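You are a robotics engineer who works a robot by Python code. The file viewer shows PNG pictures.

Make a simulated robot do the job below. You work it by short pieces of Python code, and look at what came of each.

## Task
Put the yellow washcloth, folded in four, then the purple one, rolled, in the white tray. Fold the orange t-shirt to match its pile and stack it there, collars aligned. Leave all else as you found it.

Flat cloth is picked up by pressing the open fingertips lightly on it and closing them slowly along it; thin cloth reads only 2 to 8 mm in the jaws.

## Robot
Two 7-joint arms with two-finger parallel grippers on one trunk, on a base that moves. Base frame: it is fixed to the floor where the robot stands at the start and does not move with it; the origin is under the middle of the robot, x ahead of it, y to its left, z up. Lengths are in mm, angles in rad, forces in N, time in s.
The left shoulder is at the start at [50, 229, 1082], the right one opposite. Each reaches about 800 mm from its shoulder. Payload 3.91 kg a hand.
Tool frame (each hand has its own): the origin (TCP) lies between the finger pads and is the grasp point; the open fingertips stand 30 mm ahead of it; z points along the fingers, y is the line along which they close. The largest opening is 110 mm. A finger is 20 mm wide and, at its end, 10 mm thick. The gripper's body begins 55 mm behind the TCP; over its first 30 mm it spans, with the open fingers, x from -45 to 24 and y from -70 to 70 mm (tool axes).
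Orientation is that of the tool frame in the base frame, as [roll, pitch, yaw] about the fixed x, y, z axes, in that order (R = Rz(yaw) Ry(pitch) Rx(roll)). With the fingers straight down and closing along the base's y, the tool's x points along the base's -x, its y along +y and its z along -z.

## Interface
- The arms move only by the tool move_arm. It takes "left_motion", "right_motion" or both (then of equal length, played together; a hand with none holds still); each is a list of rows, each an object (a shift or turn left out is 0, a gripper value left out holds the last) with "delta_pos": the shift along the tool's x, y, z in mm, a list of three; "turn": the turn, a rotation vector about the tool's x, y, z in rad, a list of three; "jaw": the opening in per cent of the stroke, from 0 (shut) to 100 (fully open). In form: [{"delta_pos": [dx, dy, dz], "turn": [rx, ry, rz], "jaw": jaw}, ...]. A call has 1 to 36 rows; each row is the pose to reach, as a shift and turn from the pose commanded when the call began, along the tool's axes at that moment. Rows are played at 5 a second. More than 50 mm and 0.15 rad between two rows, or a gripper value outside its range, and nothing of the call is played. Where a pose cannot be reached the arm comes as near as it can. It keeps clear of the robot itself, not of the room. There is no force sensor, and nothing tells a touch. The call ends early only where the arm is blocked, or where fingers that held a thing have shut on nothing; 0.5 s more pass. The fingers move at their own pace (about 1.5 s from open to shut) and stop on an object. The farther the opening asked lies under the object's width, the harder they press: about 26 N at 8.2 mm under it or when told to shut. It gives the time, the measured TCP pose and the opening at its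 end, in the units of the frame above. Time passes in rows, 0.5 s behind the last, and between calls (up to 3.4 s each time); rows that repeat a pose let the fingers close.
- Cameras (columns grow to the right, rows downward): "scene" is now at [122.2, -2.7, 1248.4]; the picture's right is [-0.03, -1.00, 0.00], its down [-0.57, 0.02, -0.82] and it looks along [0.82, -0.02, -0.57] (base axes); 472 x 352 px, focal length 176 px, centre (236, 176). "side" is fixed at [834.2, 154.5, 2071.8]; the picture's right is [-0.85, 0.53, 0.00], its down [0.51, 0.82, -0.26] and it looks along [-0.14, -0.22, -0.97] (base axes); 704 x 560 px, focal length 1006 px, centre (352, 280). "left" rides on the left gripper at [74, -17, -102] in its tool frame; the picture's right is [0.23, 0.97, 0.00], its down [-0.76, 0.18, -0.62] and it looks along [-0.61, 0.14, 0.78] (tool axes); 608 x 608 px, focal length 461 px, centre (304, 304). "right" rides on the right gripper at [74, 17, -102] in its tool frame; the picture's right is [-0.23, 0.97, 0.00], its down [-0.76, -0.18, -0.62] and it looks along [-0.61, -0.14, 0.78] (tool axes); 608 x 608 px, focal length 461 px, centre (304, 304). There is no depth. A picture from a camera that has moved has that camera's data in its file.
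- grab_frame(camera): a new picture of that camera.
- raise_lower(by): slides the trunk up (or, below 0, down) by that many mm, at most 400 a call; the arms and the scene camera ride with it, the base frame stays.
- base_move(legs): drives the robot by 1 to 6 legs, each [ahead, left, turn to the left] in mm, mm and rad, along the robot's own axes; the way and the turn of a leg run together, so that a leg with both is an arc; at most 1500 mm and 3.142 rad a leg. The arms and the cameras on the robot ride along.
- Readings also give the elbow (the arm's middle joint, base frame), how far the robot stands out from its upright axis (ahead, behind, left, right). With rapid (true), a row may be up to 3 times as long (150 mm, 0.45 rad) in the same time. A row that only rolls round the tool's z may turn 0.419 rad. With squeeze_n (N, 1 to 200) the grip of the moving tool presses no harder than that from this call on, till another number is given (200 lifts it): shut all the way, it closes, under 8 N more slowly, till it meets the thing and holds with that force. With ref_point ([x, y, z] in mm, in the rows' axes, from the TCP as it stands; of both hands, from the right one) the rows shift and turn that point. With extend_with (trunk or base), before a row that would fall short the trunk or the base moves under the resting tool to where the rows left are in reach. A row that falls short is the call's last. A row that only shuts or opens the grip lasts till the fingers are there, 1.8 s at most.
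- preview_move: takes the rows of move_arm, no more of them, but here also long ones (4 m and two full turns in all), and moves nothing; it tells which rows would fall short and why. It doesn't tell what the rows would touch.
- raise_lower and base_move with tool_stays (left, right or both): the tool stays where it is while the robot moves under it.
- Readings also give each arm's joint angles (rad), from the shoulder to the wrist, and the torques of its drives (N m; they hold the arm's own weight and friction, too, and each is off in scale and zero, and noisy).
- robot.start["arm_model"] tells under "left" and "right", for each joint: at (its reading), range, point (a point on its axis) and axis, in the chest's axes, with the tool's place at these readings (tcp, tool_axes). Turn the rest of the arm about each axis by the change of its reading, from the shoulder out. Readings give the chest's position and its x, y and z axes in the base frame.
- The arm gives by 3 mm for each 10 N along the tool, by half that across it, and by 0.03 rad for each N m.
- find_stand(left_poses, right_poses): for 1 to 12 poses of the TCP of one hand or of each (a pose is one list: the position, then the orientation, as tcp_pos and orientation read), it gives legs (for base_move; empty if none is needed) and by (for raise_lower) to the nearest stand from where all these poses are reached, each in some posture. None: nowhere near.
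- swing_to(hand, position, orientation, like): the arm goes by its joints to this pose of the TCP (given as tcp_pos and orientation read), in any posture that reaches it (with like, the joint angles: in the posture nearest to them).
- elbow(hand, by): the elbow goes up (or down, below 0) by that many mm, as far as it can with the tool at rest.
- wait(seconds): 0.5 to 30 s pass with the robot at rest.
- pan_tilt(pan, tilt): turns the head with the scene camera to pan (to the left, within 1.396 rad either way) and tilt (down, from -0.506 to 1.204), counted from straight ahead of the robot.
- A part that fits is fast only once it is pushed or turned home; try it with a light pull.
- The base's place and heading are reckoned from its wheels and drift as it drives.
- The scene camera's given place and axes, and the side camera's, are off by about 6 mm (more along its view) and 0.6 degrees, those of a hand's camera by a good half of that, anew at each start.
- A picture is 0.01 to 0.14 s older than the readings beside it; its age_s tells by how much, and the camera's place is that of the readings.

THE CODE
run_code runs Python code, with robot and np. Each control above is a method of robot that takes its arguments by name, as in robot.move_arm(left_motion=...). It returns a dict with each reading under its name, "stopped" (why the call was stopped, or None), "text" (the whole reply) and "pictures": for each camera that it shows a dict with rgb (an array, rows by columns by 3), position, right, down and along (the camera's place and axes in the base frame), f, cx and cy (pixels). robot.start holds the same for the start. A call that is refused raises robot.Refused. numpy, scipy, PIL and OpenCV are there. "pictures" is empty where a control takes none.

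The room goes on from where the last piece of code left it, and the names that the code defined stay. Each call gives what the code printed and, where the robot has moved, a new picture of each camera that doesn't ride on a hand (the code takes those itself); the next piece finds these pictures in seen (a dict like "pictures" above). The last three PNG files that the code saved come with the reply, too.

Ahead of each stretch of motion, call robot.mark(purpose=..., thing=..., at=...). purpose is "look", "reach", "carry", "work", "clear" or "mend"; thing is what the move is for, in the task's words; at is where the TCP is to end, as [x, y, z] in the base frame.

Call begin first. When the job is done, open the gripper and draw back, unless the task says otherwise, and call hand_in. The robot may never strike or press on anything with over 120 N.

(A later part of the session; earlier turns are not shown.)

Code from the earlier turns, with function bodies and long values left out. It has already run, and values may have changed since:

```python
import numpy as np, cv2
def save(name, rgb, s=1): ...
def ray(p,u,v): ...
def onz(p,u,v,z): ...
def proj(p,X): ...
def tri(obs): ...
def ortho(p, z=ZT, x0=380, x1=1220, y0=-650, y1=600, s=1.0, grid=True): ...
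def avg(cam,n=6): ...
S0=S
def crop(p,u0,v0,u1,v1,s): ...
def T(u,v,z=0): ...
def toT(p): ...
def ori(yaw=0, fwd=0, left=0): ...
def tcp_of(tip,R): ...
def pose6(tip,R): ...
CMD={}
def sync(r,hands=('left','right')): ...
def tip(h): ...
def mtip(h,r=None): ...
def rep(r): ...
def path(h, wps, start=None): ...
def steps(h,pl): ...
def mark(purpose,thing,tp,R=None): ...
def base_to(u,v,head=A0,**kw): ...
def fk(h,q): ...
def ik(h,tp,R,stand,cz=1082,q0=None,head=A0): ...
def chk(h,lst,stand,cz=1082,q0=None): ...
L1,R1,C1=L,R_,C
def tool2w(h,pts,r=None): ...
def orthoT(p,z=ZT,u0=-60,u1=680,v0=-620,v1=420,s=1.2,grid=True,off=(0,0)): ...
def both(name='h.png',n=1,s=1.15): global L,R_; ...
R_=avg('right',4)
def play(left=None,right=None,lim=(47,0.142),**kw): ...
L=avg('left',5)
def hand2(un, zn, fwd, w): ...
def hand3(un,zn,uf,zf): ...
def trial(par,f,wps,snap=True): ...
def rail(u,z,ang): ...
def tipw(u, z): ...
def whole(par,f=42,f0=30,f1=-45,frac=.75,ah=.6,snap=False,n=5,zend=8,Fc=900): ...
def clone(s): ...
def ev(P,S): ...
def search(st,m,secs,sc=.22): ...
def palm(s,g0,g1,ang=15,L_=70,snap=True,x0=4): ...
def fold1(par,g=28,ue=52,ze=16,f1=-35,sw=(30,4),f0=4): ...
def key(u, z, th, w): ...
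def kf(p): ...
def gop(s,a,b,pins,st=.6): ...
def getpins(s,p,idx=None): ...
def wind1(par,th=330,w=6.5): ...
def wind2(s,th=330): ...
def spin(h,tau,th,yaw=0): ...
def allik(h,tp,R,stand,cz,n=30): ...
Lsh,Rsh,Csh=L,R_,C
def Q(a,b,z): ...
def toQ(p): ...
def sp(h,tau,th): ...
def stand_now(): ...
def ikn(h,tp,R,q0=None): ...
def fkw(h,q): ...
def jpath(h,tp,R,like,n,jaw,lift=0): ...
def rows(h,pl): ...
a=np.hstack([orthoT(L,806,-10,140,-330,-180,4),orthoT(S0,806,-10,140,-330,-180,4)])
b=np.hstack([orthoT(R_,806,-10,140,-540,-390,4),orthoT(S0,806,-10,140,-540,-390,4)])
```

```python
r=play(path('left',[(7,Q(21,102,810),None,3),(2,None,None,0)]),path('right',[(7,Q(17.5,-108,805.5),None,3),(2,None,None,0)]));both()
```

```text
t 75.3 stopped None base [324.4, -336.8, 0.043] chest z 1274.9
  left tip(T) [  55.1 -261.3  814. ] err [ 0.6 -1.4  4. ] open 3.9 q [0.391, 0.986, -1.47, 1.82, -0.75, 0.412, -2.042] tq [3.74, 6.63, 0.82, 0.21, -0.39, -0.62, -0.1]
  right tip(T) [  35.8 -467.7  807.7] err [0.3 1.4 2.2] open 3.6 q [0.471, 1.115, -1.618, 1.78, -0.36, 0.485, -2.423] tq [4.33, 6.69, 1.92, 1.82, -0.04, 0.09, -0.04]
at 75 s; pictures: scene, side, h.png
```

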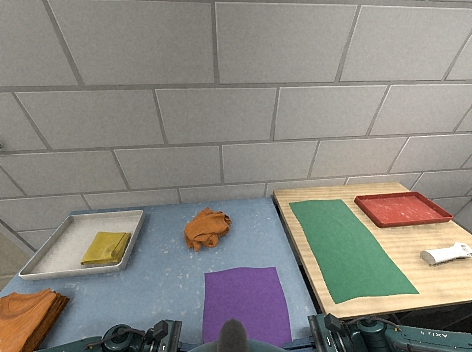

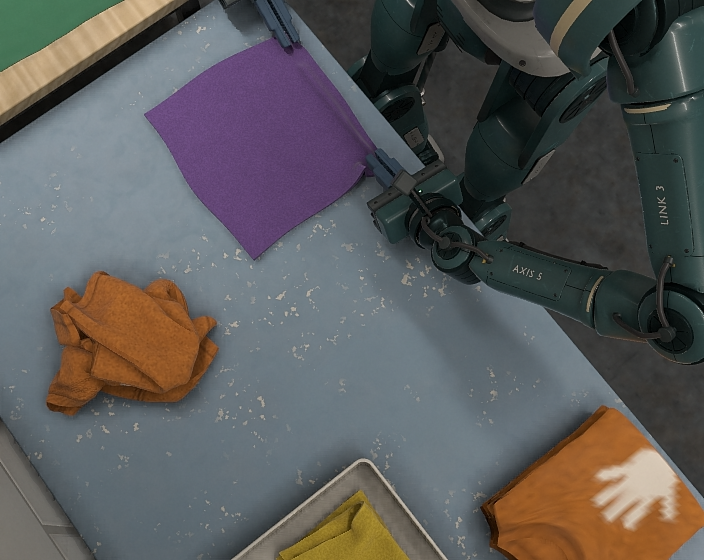

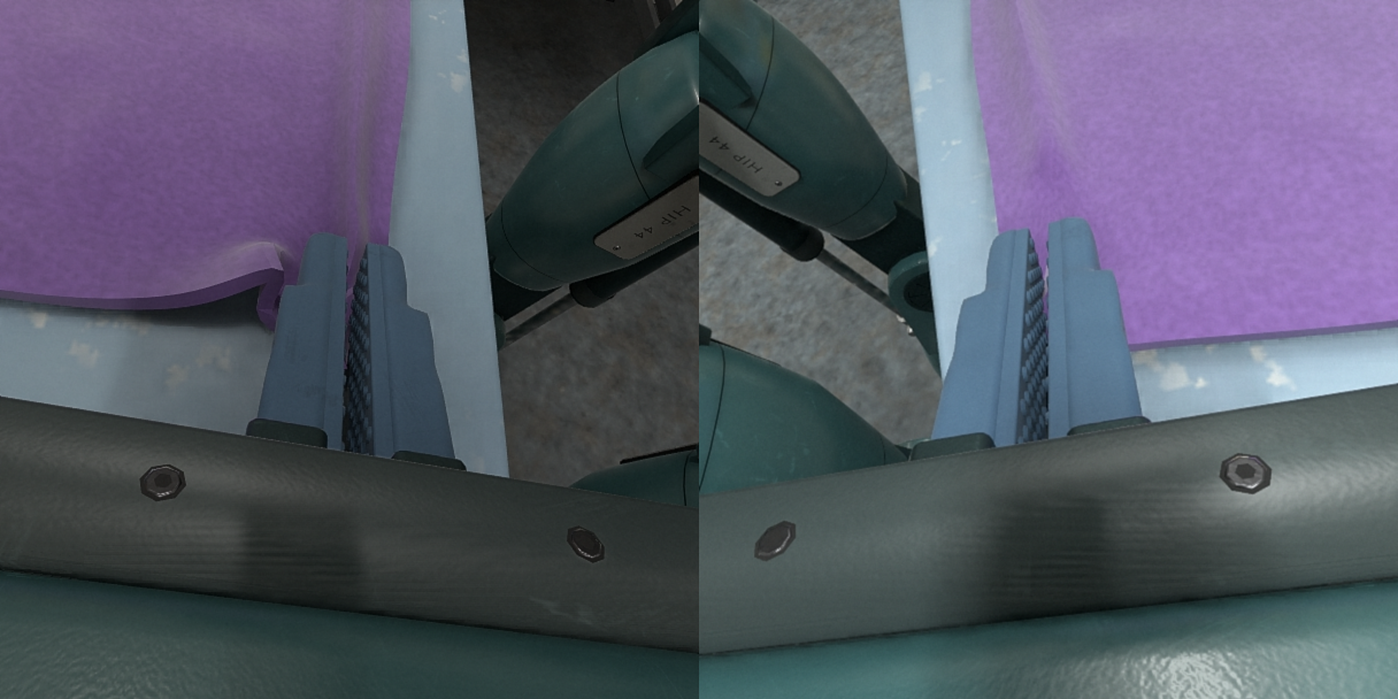

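```python
mark('work','purple washcloth',Q(20,102,825),sp('left',28,360))
pl=path('left',[(2,Q(24,102,835)),(5,Q(45,104,897),sp('left',12,20)),(6,Q(55,104,897),sp('left',12,65))])
pr=path('right',[(2,Q(21,-108,830)),(5,Q(42,-110,892),sp('right',12,20)),(6,Q(52,-110,892),sp('right',12,65))])
r=play(pl,pr);both()
```

```text
t 78.9 stopped None base [324.4, -336.8, 0.043] chest z 1275.2
  left tip(T) [  88.6 -260.4  898. ] err [-0.1  0.   1. ] open 3.7 q [0.534, 1.056, -1.518, 1.841, -0.257, 0.635, -1.237] tq [6.65, 5.76, 2.88, 3.11, 0.4, 0.65, 0.0]
  right tip(T) [  70.2 -472.9  892.5] err [0.5 0.7 0.5] open 3.3 q [0.721, 1.171, -1.789, 1.787, -0.014, 0.777, -1.471] tq [5.11, 5.26, 3.28, 2.6, 0.36, 0.86, -0.06]
at 79 s; pictures: scene, side, h.png
```

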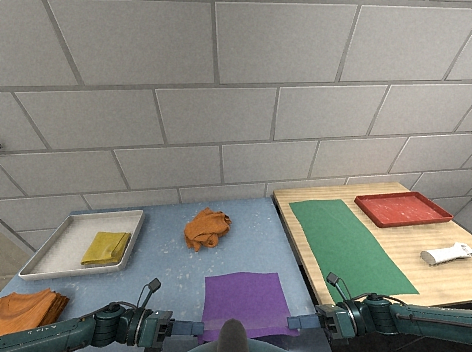

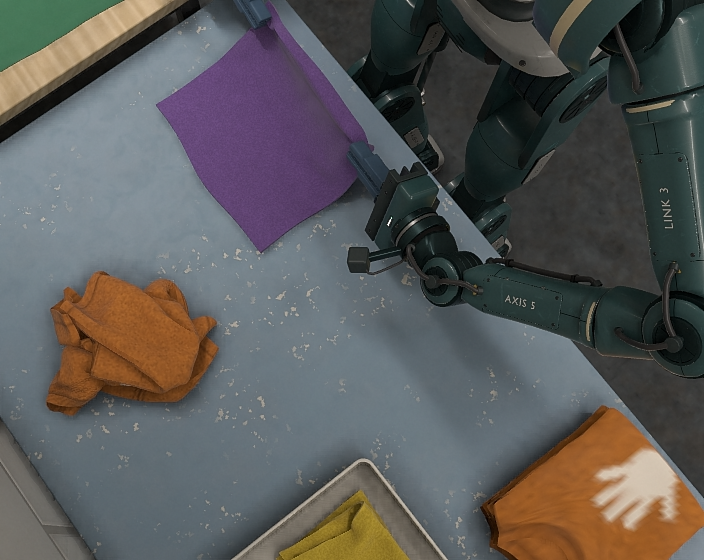

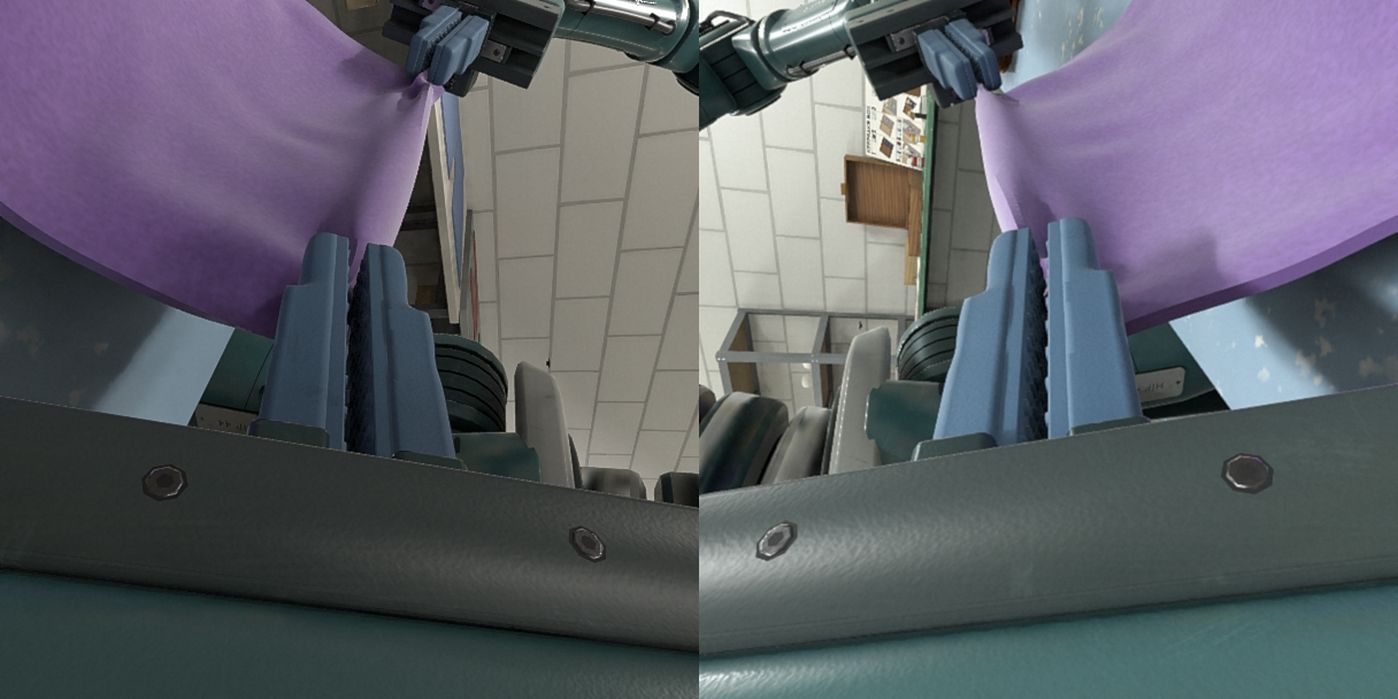

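```python
def wind(t0,t1,tau=12,step=14):
    n=int(np.ceil(abs(t1-t0)/step));o={}
    for h in ('left','right'):
        o[h]=[(tip(h),sp(h,tau,t0+(t1-t0)*(i+1)/n),CMD[h][2]) for i in range(n)]
    return play(o['left'],o['right'],lim=(47,.41))
r=wind(65,225);both()
```

```text
t 81.8 stopped None base [324.4, -336.8, 0.043] chest z 1275.4
  left tip(T) [  88.9 -260.3  897.5] err [0.2 0.1 0.5] open 3.6 q [1.066, 0.969, -2.206, 1.84, 0.374, 0.653, 1.056] tq [7.78, 2.74, 2.58, 2.18, 0.22, 0.8, -0.01]
  right tip(T) [  70.  -473.3  893.1] err [0.4 0.4 1.1] open 2.9 q [1.012, 1.121, -2.166, 1.787, 0.229, 0.794, 1.131] tq [6.94, 4.18, 2.66, 2.84, 0.44, 0.9, 0.08]
at 83 s; pictures: scene, side, h.png
```

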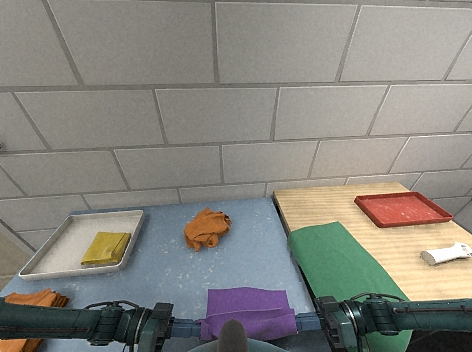

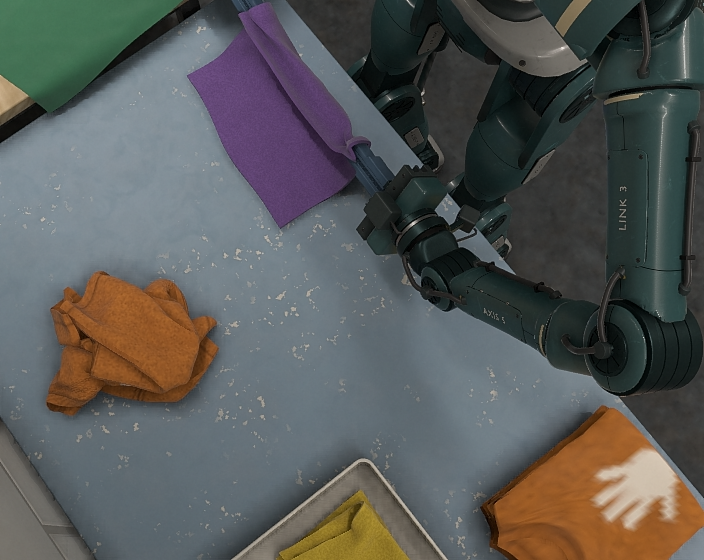

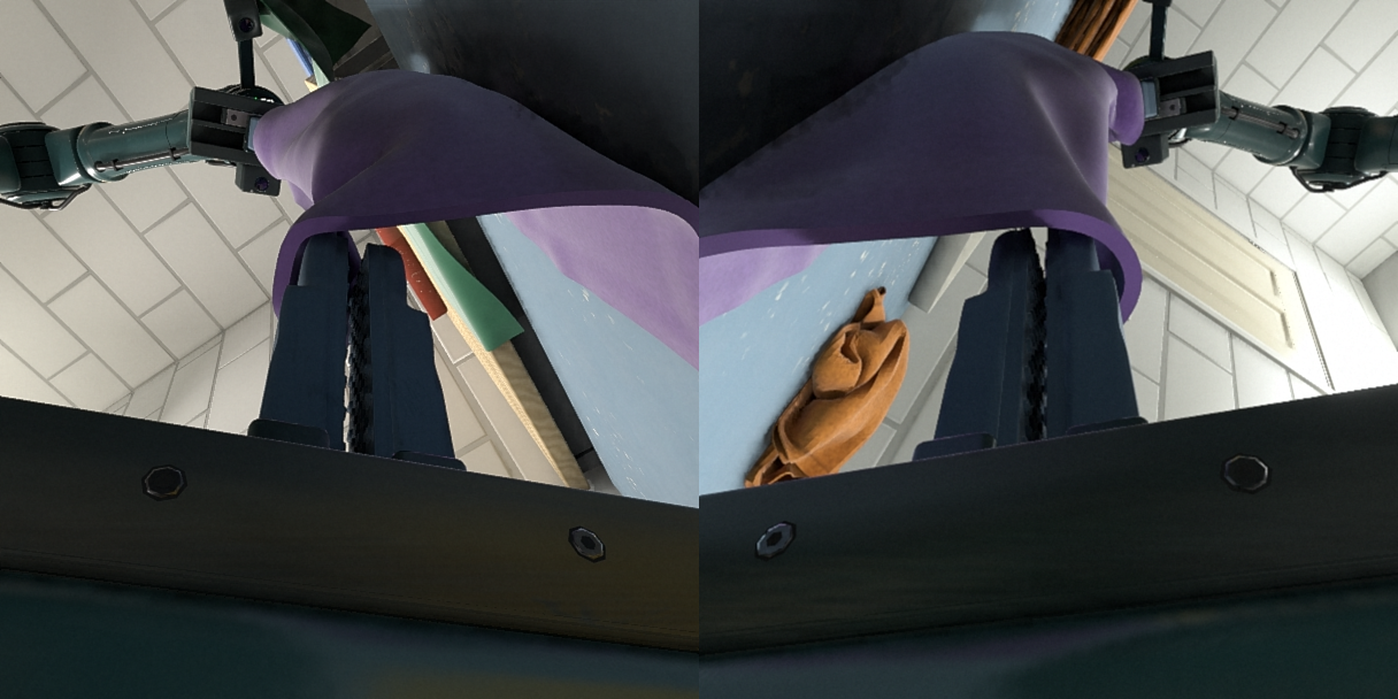

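```python
C=avg('scene',6);S=avg('side',4)
save('a.png',np.vstack([crop(Csh,250,170,472,352,4),crop(C,250,170,472,352,4)]))
save('b.png',np.hstack([crop(L,150,0,400,150,3),crop(S,0,0,250,150,3)]))
save('c.png',np.hstack([orthoT(Csh,820,-20,680,-1100,-500,1.1),orthoT(C,820,-20,680,-1100,-500,1.1)]))
print(toT(R_['position']))
```

```text
[  -4.5 -605.4  880.9]
at 83 s; pictures: a.png, b.png, c.png
```

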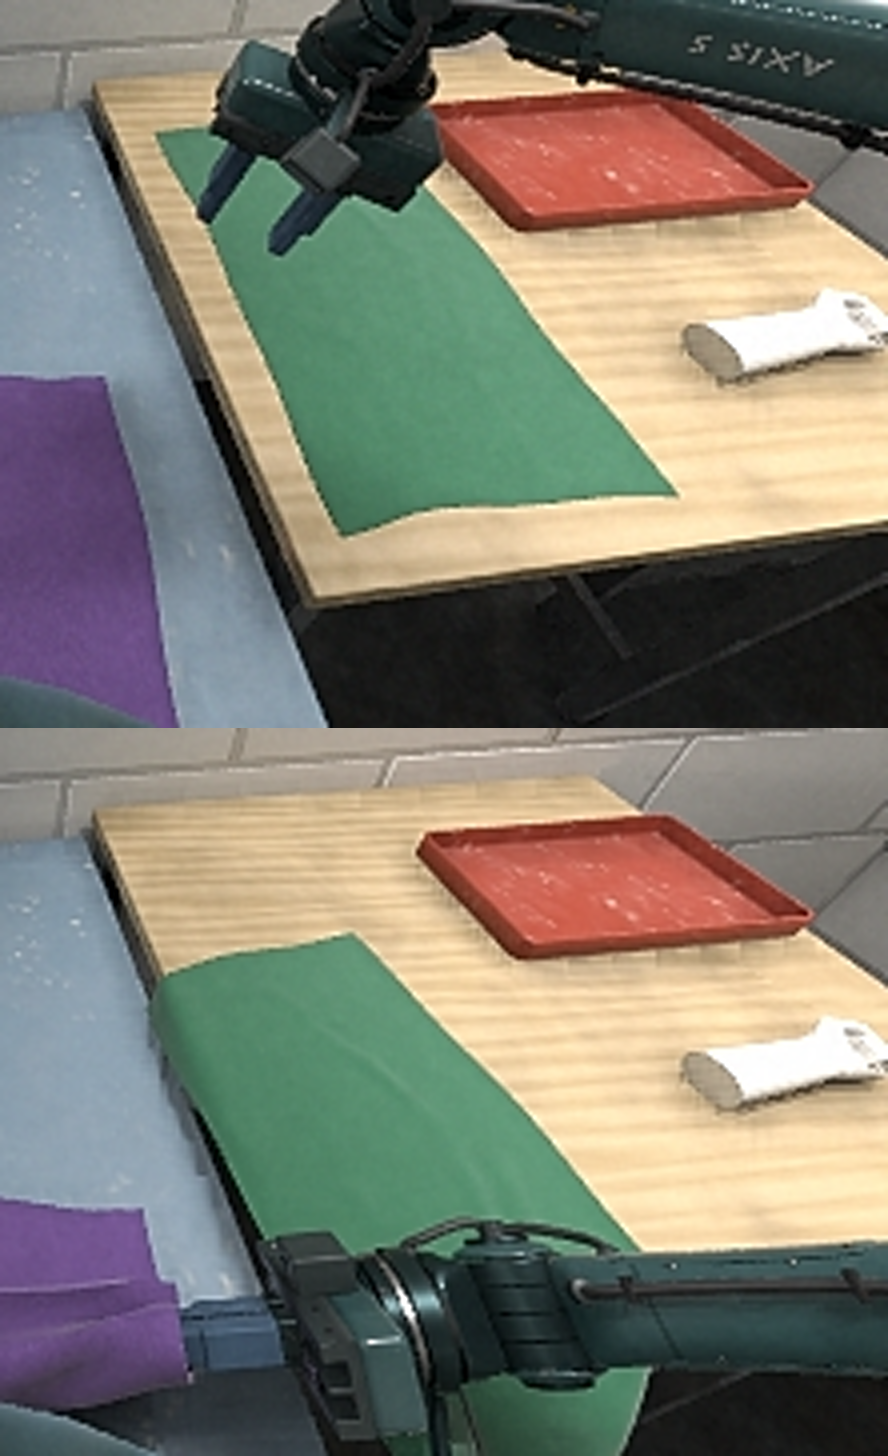

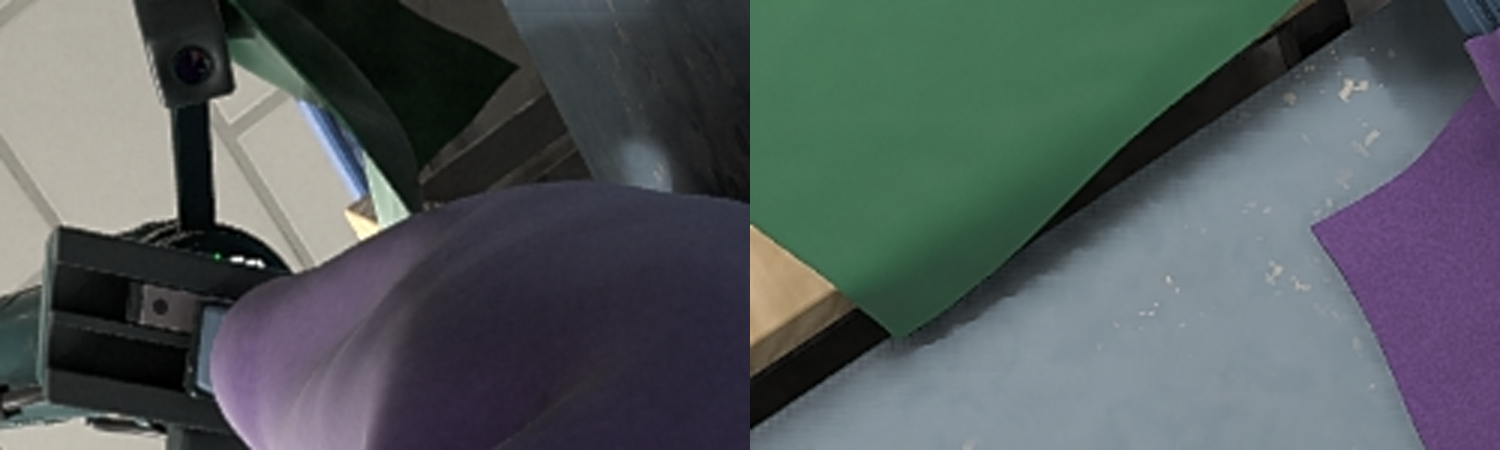

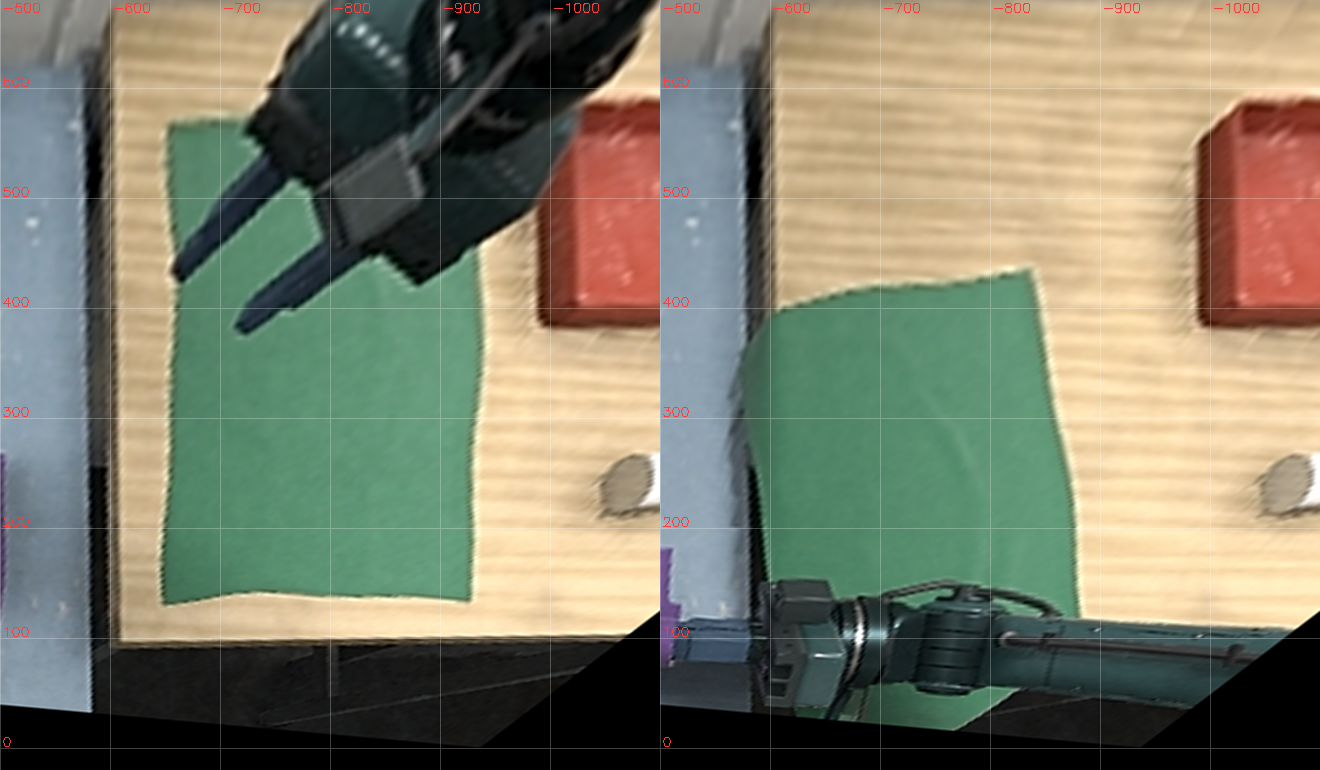

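```python
robot.mark(purpose='look',thing='green cloth',at=[float(x) for x in CMD['right'][0]])
r=robot.pan_tilt(pan=-0.45,tilt=1.0);rep(r)
C=avg('scene',6);save('a.png',C['rgb'],2.8)
uv=proj(C,R_['position']);print(uv)
u,v=uv.astype(int);save('b.png',crop(C,max(0,u-70),max(0,v-80),min(472,u+90),min(352,v+60),7))
```

```text
t 84.2 stopped None base [324.4, -336.8, 0.043] chest z 1275.4
  left tip(T) [  89.  -260.2  897.4] err [0.4 0.2 0.4] open 3.6 q [1.066, 0.969, -2.204, 1.84, 0.372, 0.653, 1.052] tq [7.9, 2.98, 2.53, 2.57, 0.19, 0.8, 0.02]
  right tip(T) [  70.3 -473.6  893. ] err [0.7 0.  1. ] open 2.9 q [1.012, 1.121, -2.166, 1.787, 0.229, 0.794, 1.126] tq [6.4, 3.65, 3.13, 2.61, 0.31, 0.98, 0.07]
[292.7 215.6]
at 84 s; pictures: scene, side, a.png, b.png
```

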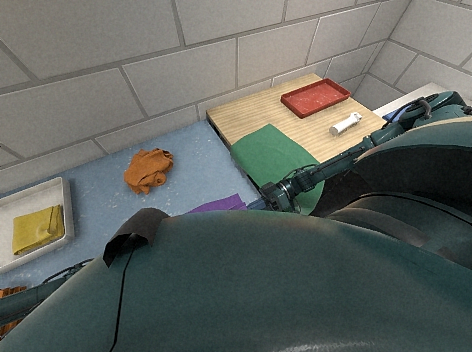

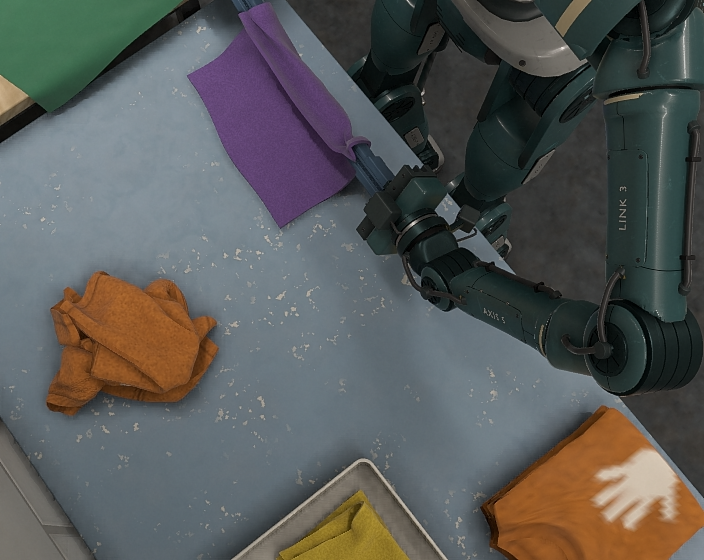

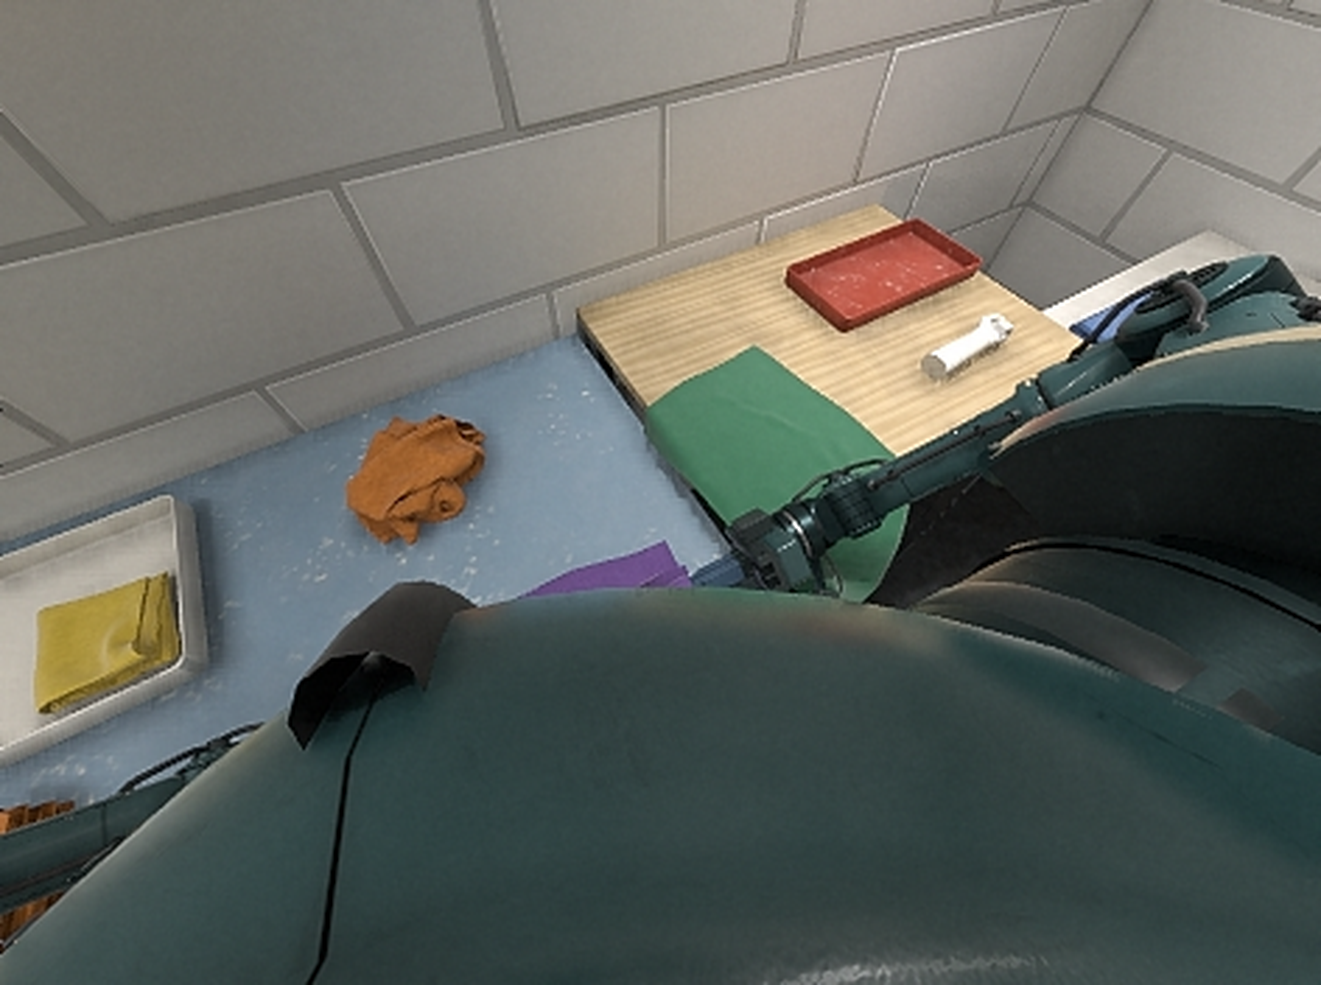

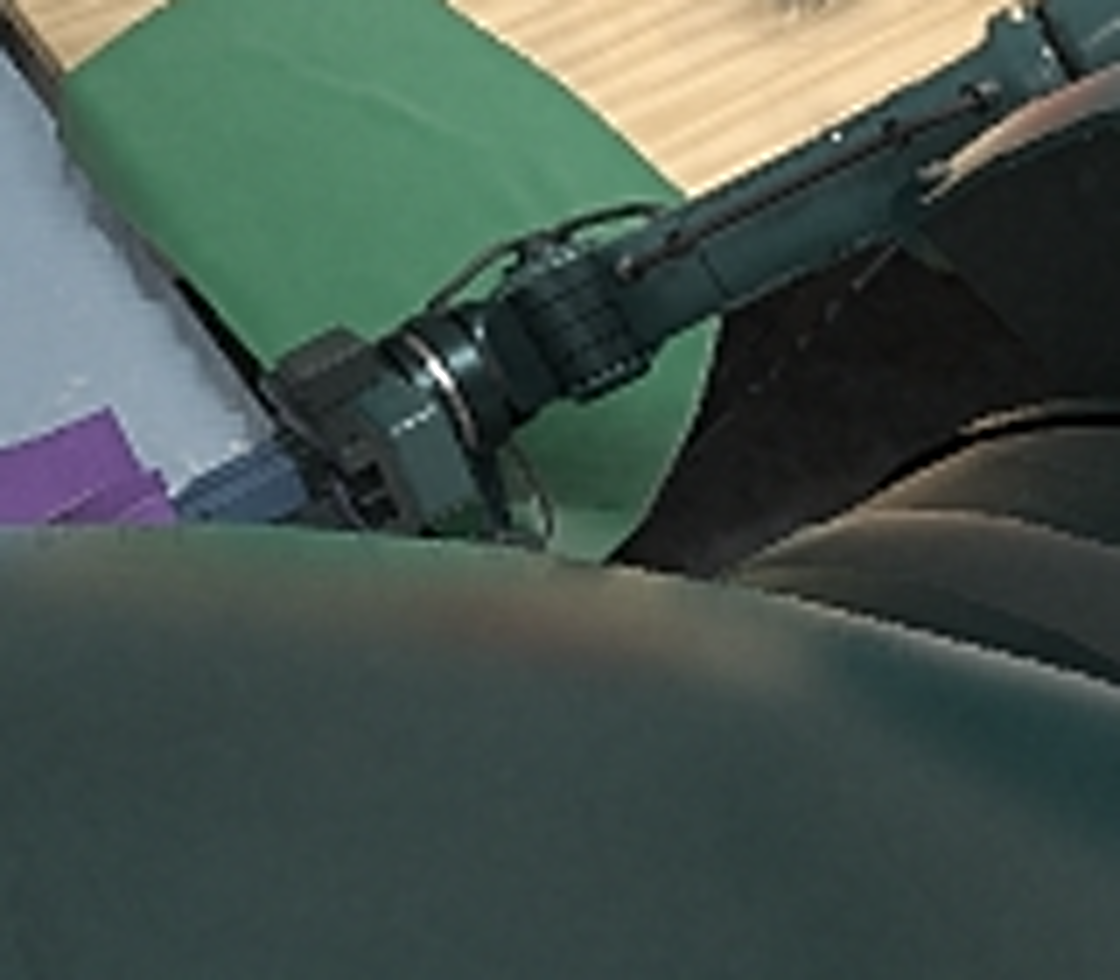

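```python
print('far edge',toQ(onz(S,280,228,806)),toQ(onz(S,187,75,806)))
mark('mend','purple washcloth',Q(268,140,1000),sp('left',12,225))
pl=path('left',[(5,Q(140,112,980),sp('left',8,225)),(6,Q(268,140,1003),sp('left',6,225))])
pr=path('right',[(5,Q(137,-102,975),sp('right',8,225)),(6,Q(265,-74,998),sp('right',6,225))])
r=play(pl,pr,preview=True)
if 'every row' in r['text']:
    r=play(pl,pr);both();C=avg('scene',4);save('a.png',crop(C,120,60,400,260,4))
```

```text
far edge [173.3 108.9 806. ] [ 163.1 -148.5  806. ]
{'left': (np.float64(26.5), 0.014), 'right': (np.float64(26.5), 0.014)} 11
every row is in reach
t 86.9 stopped None base [324.4, -336.8, 0.043] chest z 1275.0
  left tip(T) [ 303.7 -240.2 1004. ] err [-0.   0.3  1. ] open 3.6 q [1.388, 0.777, -2.143, 1.325, 0.349, 1.082, 1.599] tq [13.49, 1.93, 4.31, -0.14, 0.7, 0.54, -0.06]
  right tip(T) [ 285.3 -453.5  999.5] err [0.6 0.2 1.5] open 2.9 q [1.3, 0.824, -2.012, 1.372, 0.257, 1.014, 1.637] tq [12.22, 1.55, 5.77, 0.62, 0.69, 0.71, 0.02]
at 89 s; pictures: scene, side, h.png, a.png
```

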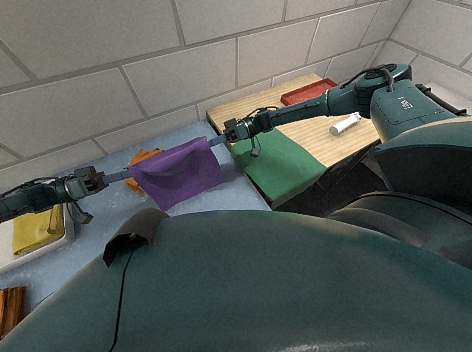

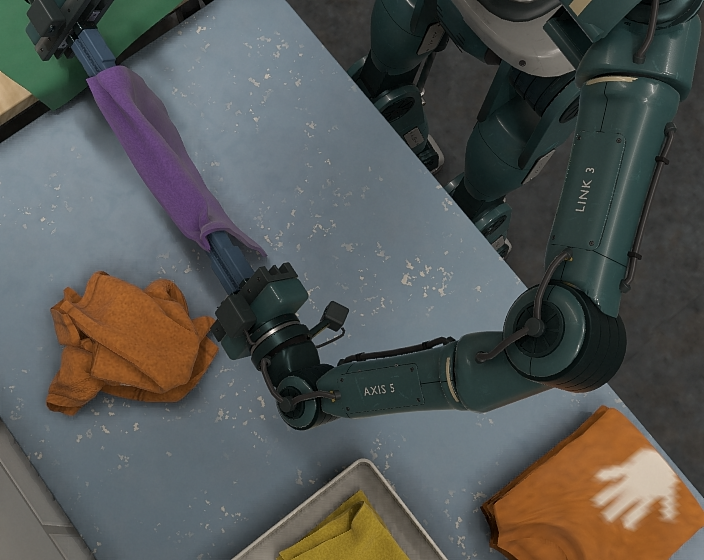

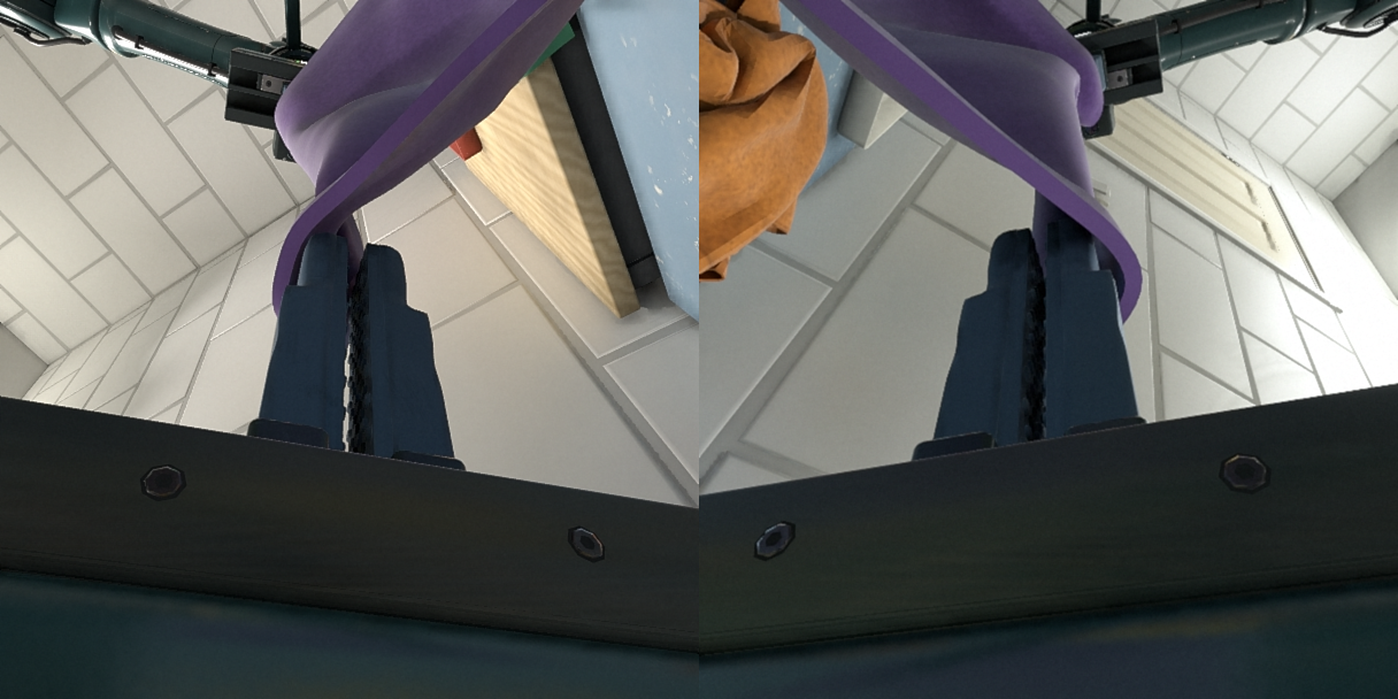

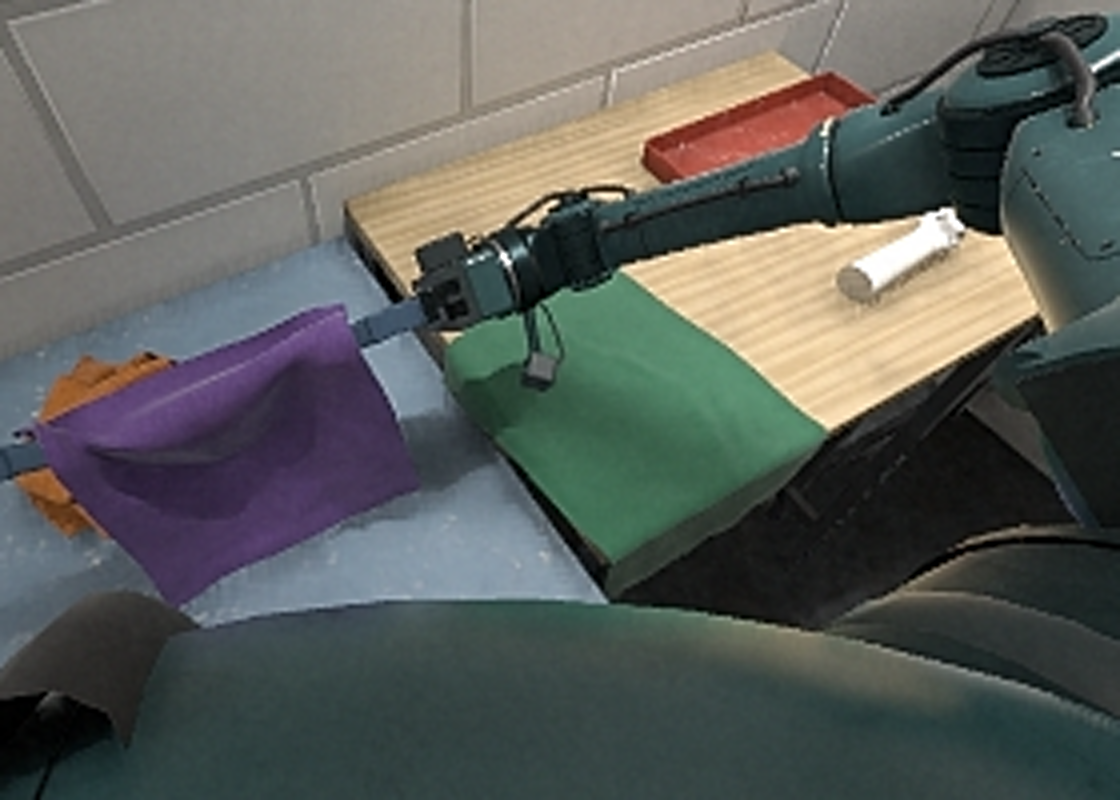

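```python
mark('mend','purple washcloth',Q(25,170,822),sp('left',35,0))
r=play(path('left',[(3,Q(268,170,1050))]),path('right',[(3,Q(265,-44,1045))]),quiet=True)
r=wind(225,25,tau=6,step=18)
pl=path('left',[(3,Q(232,170,1010),sp('left',12,8)),(5,Q(120,169,905),sp('left',26,0)),(4,Q(40,168,835),sp('left',35,0)),(2,Q(22,168,820))])
pr=path('right',[(3,Q(229,-44,1005),sp('right',12,8)),(5,Q(117,-43,900),sp('right',26,0)),(4,Q(37,-42,830),sp('right',35,0)),(2,Q(19,-42,815))])
r=play(pl,pr);both()
```

```text
t 93.0 stopped None base [324.4, -336.8, 0.043] chest z 1274.8
  left tip(T) [ 306.1 -209.9 1050.5] err [0.1 0.7 0.5] open 3.0 q [1.042, 0.949, -1.431, 1.401, -0.208, 1.103, -1.456] tq [13.09, 3.65, 5.32, 1.3, 0.73, 0.13, -0.16]
  right tip(T) [ 287.3 -423.8 1046.5] err [ 0.4 -0.1  1.5] open 2.8 q [0.867, 0.853, -1.21, 1.518, -0.405, 0.923, -1.321] tq [11.55, 2.82, 6.07, 2.48, 0.85, 0.31, -0.06]
t 96.6 stopped None base [324.4, -336.8, 0.043] chest z 1274.4
  left tip(T) [  60.7 -194.5  820.5] err [ 0.2 -0.3  0.5] open 3.0 q [0.595, 1.166, -1.672, 1.901, -0.726, 0.393, -2.014] tq [5.44, 6.77, 1.66, 2.28, -0.04, 0.05, -0.12]
  right tip(T) [  42.4 -403.2  816.4] err [0.6 0.2 1.4] open 2.8 q [0.604, 1.005, -1.726, 1.95, -1.131, 0.199, -1.569] tq [5.42, 5.2, 1.89, 3.04, -0.01, 0.05, 0.0]
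at 97 s; pictures: scene, side, h.png
```

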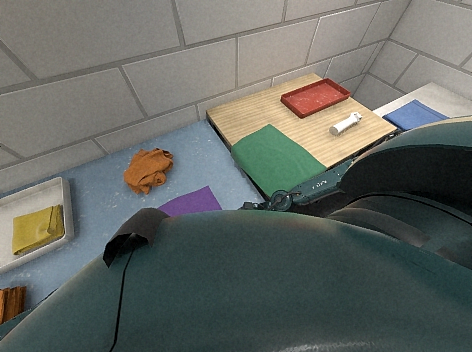

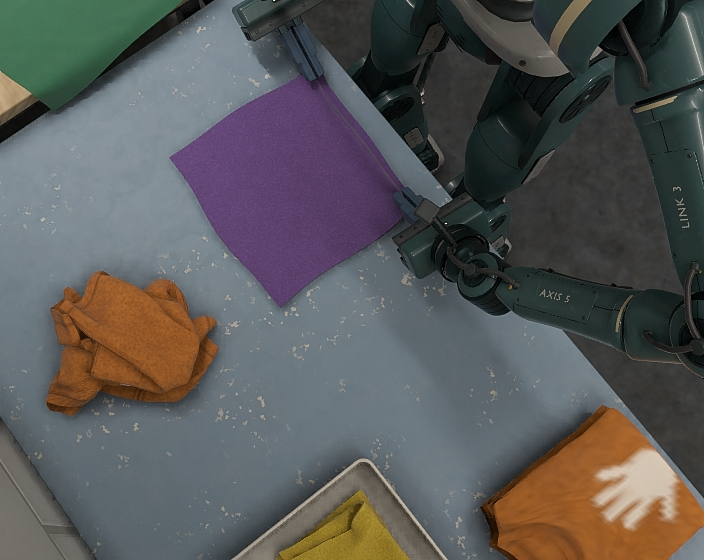

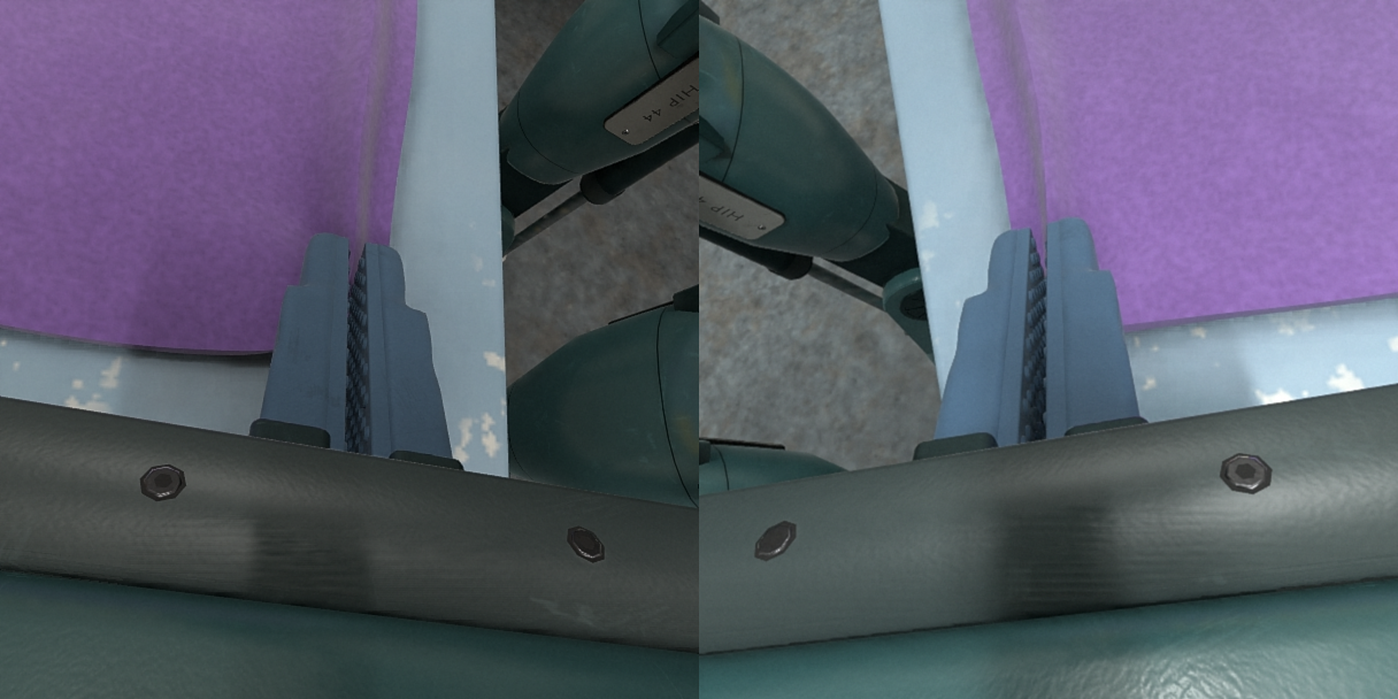

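```python
mark('clear','purple washcloth',T(150,-200,950))
pl=path('left',[(2,Q(22,169,822),None,26),(3,Q(35,180,875),sp('left',42,0),30),(7,T(200,-190,950),ori(90,0,-10),30)])
pr=path('right',[(2,Q(19,-43,817),None,26),(3,Q(32,-50,885),sp('right',45,0),30),(7,T(200,-540,965),ori(-55,15,10),32)])
r=play(pl,pr)
ZW=837
G0=dict(NL=onz(Csh,250+342/4,170+535/4,ZW),NR=onz(Csh,250+680/4,170+495/4,ZW),FL=onz(Csh,250+157/4,170+132/4,ZW),FR=onz(Csh,340.5,199,ZW))
for k,v in G0.items():print(k,toT(v))
print('FR from C1',toT(onz(C1,1056/2.5,448/2.5,ZW)),'FL',toT(onz(C1,926/2.5,451/2.5,ZW)))
both();C=avg('scene',5)
save('c.png',np.hstack([orthoT(Csh,ZW,-20,680,-1050,-500,1.2),orthoT(C,ZW,-20,680,-1050,-500,1.2)]))
```

```text
t 101.2 stopped None base [324.4, -336.8, 0.043] chest z 1275.3
  left tip(T) [ 200.9 -189.5  950.7] err [0.8 0.6 0.7] open 30.6 q [1.541, 0.881, -1.918, 2.1, -1.73, 1.093, -0.278] tq [10.83, 0.74, 4.97, 0.8, 0.01, -0.2, -0.06]
  right tip(T) [ 200.9 -540.   966.3] err [0.9 0.1 1.3] open 30.4 q [1.321, 1.114, -1.665, 2.229, -2.019, 1.115, -1.065] tq [9.32, 1.72, 5.66, 1.43, -0.05, -0.12, 0.02]
NL [ 126.2 -640.7  837. ]
NR [ 128.2 -912.9  837. ]
FL [ 551.4 -647.4  837. ]
FR [ 556.6 -914.8  837. ]
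FR from C1 [ 559.7 -923.7  837. ] FL [ 555.8 -665.5  837. ]
at 101 s; pictures: scene, side, h.png, c.png
```

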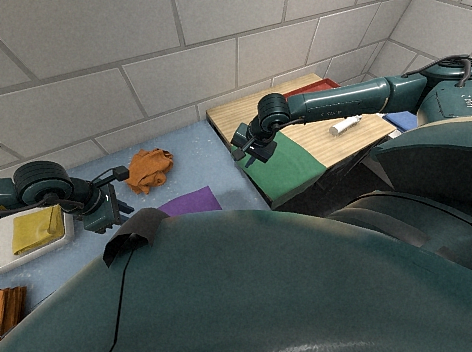

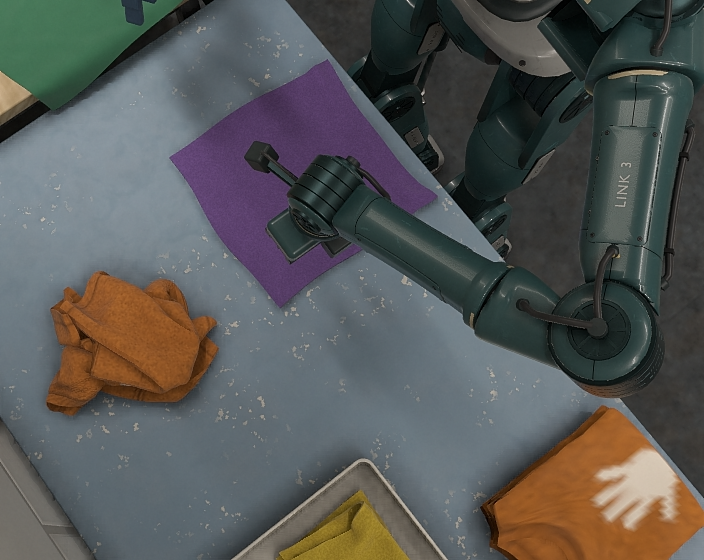

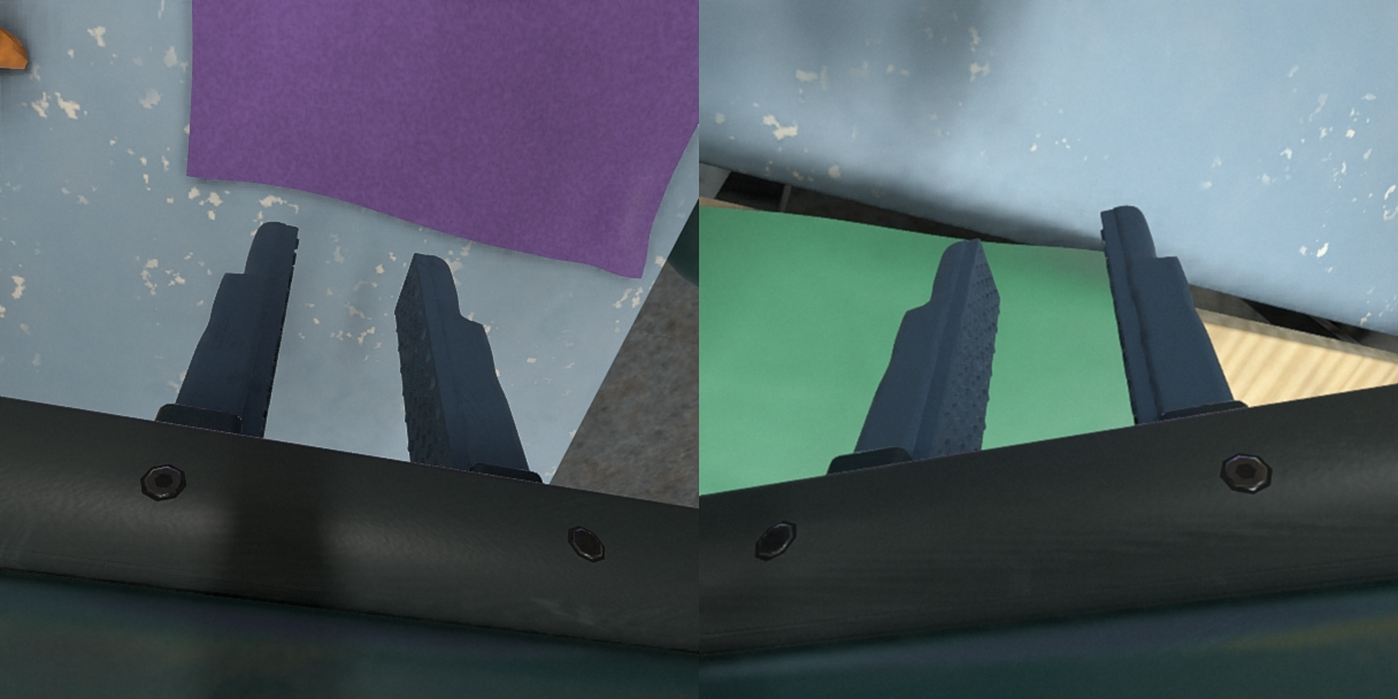

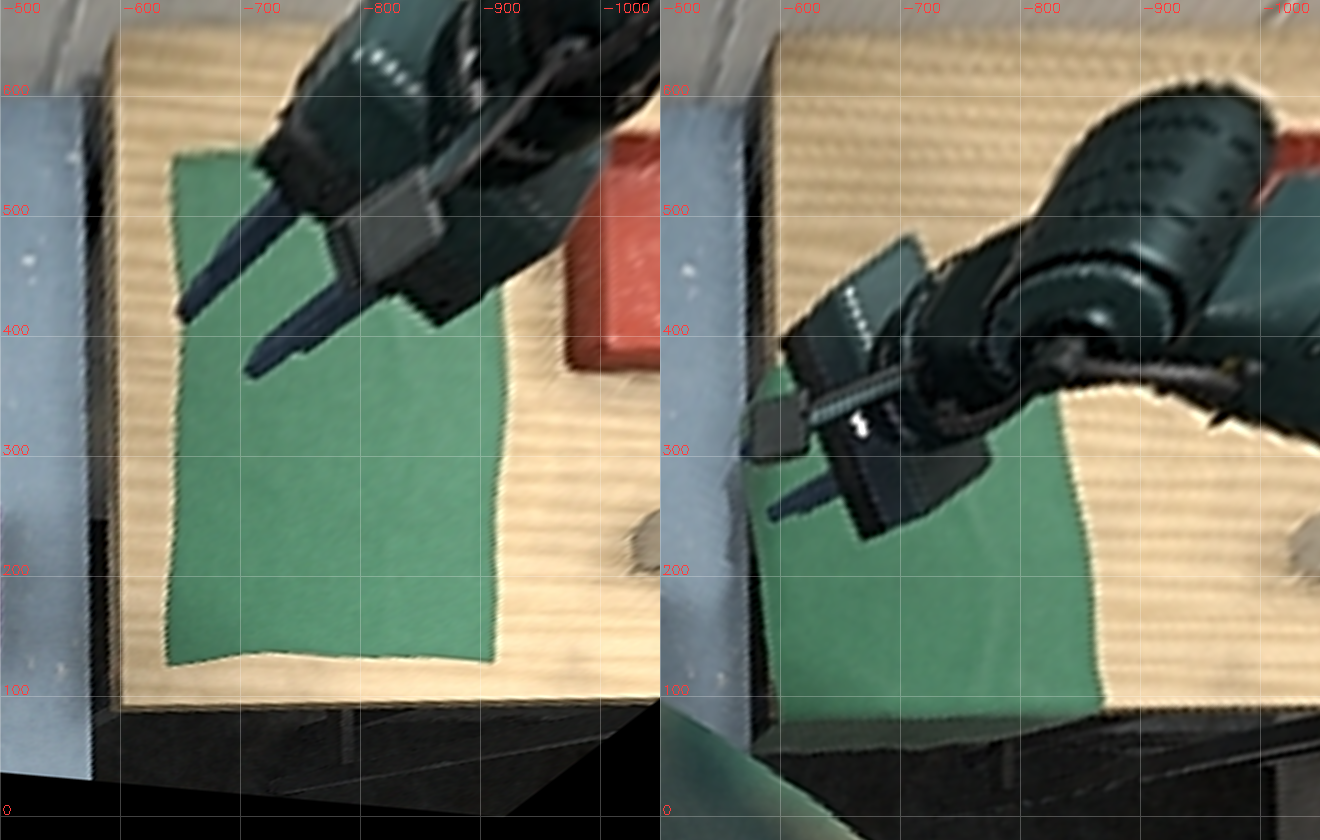

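```python
Rg1=R_
mark('mend','green cloth',T(385,-705,850))
r=robot.raise_lower(by=-130,tool_stays='both');sync(r);rep(r)
pr=path('right',[(7,T(372,-700,925),ori(-82,0,0),32)])
r=play(right=pr,preview=True)
if 'every row' in r['text']:
    r=play(right=pr);R_=avg('right',3);Rg2=R_;C=avg('scene',4);save('a.png',R_['rgb'],1.5);save('b.png',crop(C,120,40,400,240,4))
```

```text
t 103.8 stopped None base [324.4, -336.8, 0.043] chest z 1144.4
  left tip(T) [ 200.  -189.2  951.4] err [0. 0. 0.] open 30.6 q [1.806, 0.934, -1.756, 2.169, -1.4, 1.325, -0.304] tq [10.51, -0.43, 4.48, -1.13, -0.06, -0.37, -0.11]
  right tip(T) [ 200.6 -539.7  966.6] err [0. 0. 0.] open 30.4 q [1.592, 1.143, -1.473, 2.286, -1.635, 1.374, -1.11] tq [7.89, -0.04, 5.31, -0.59, -0.22, -0.34, -0.04]
{'right': (np.float64(34.6), 0.084)} 7
every row is in reach
t 105.6 stopped None base [324.4, -336.8, 0.041] chest z 1144.4
  left tip(T) [ 200.4 -189.3  950.5] err [ 0.4 -0.  -0.9] open 30.6 q [1.805, 0.934, -1.758, 2.169, -1.401, 1.325, -0.304] tq [10.87, -0.55, 5.07, -1.35, 0.11, -0.29, -0.13]
  right tip(T) [ 372.  -700.3  924.8] err [ 0.1 -0.3 -0.2] open 30.4 q [1.548, 0.777, -1.529, 1.133, -1.593, 1.593, -1.415] tq [15.39, 0.59, 5.36, 0.29, -0.05, -0.05, 0.04]
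at 106 s; pictures: scene, side, a.png, b.png
```

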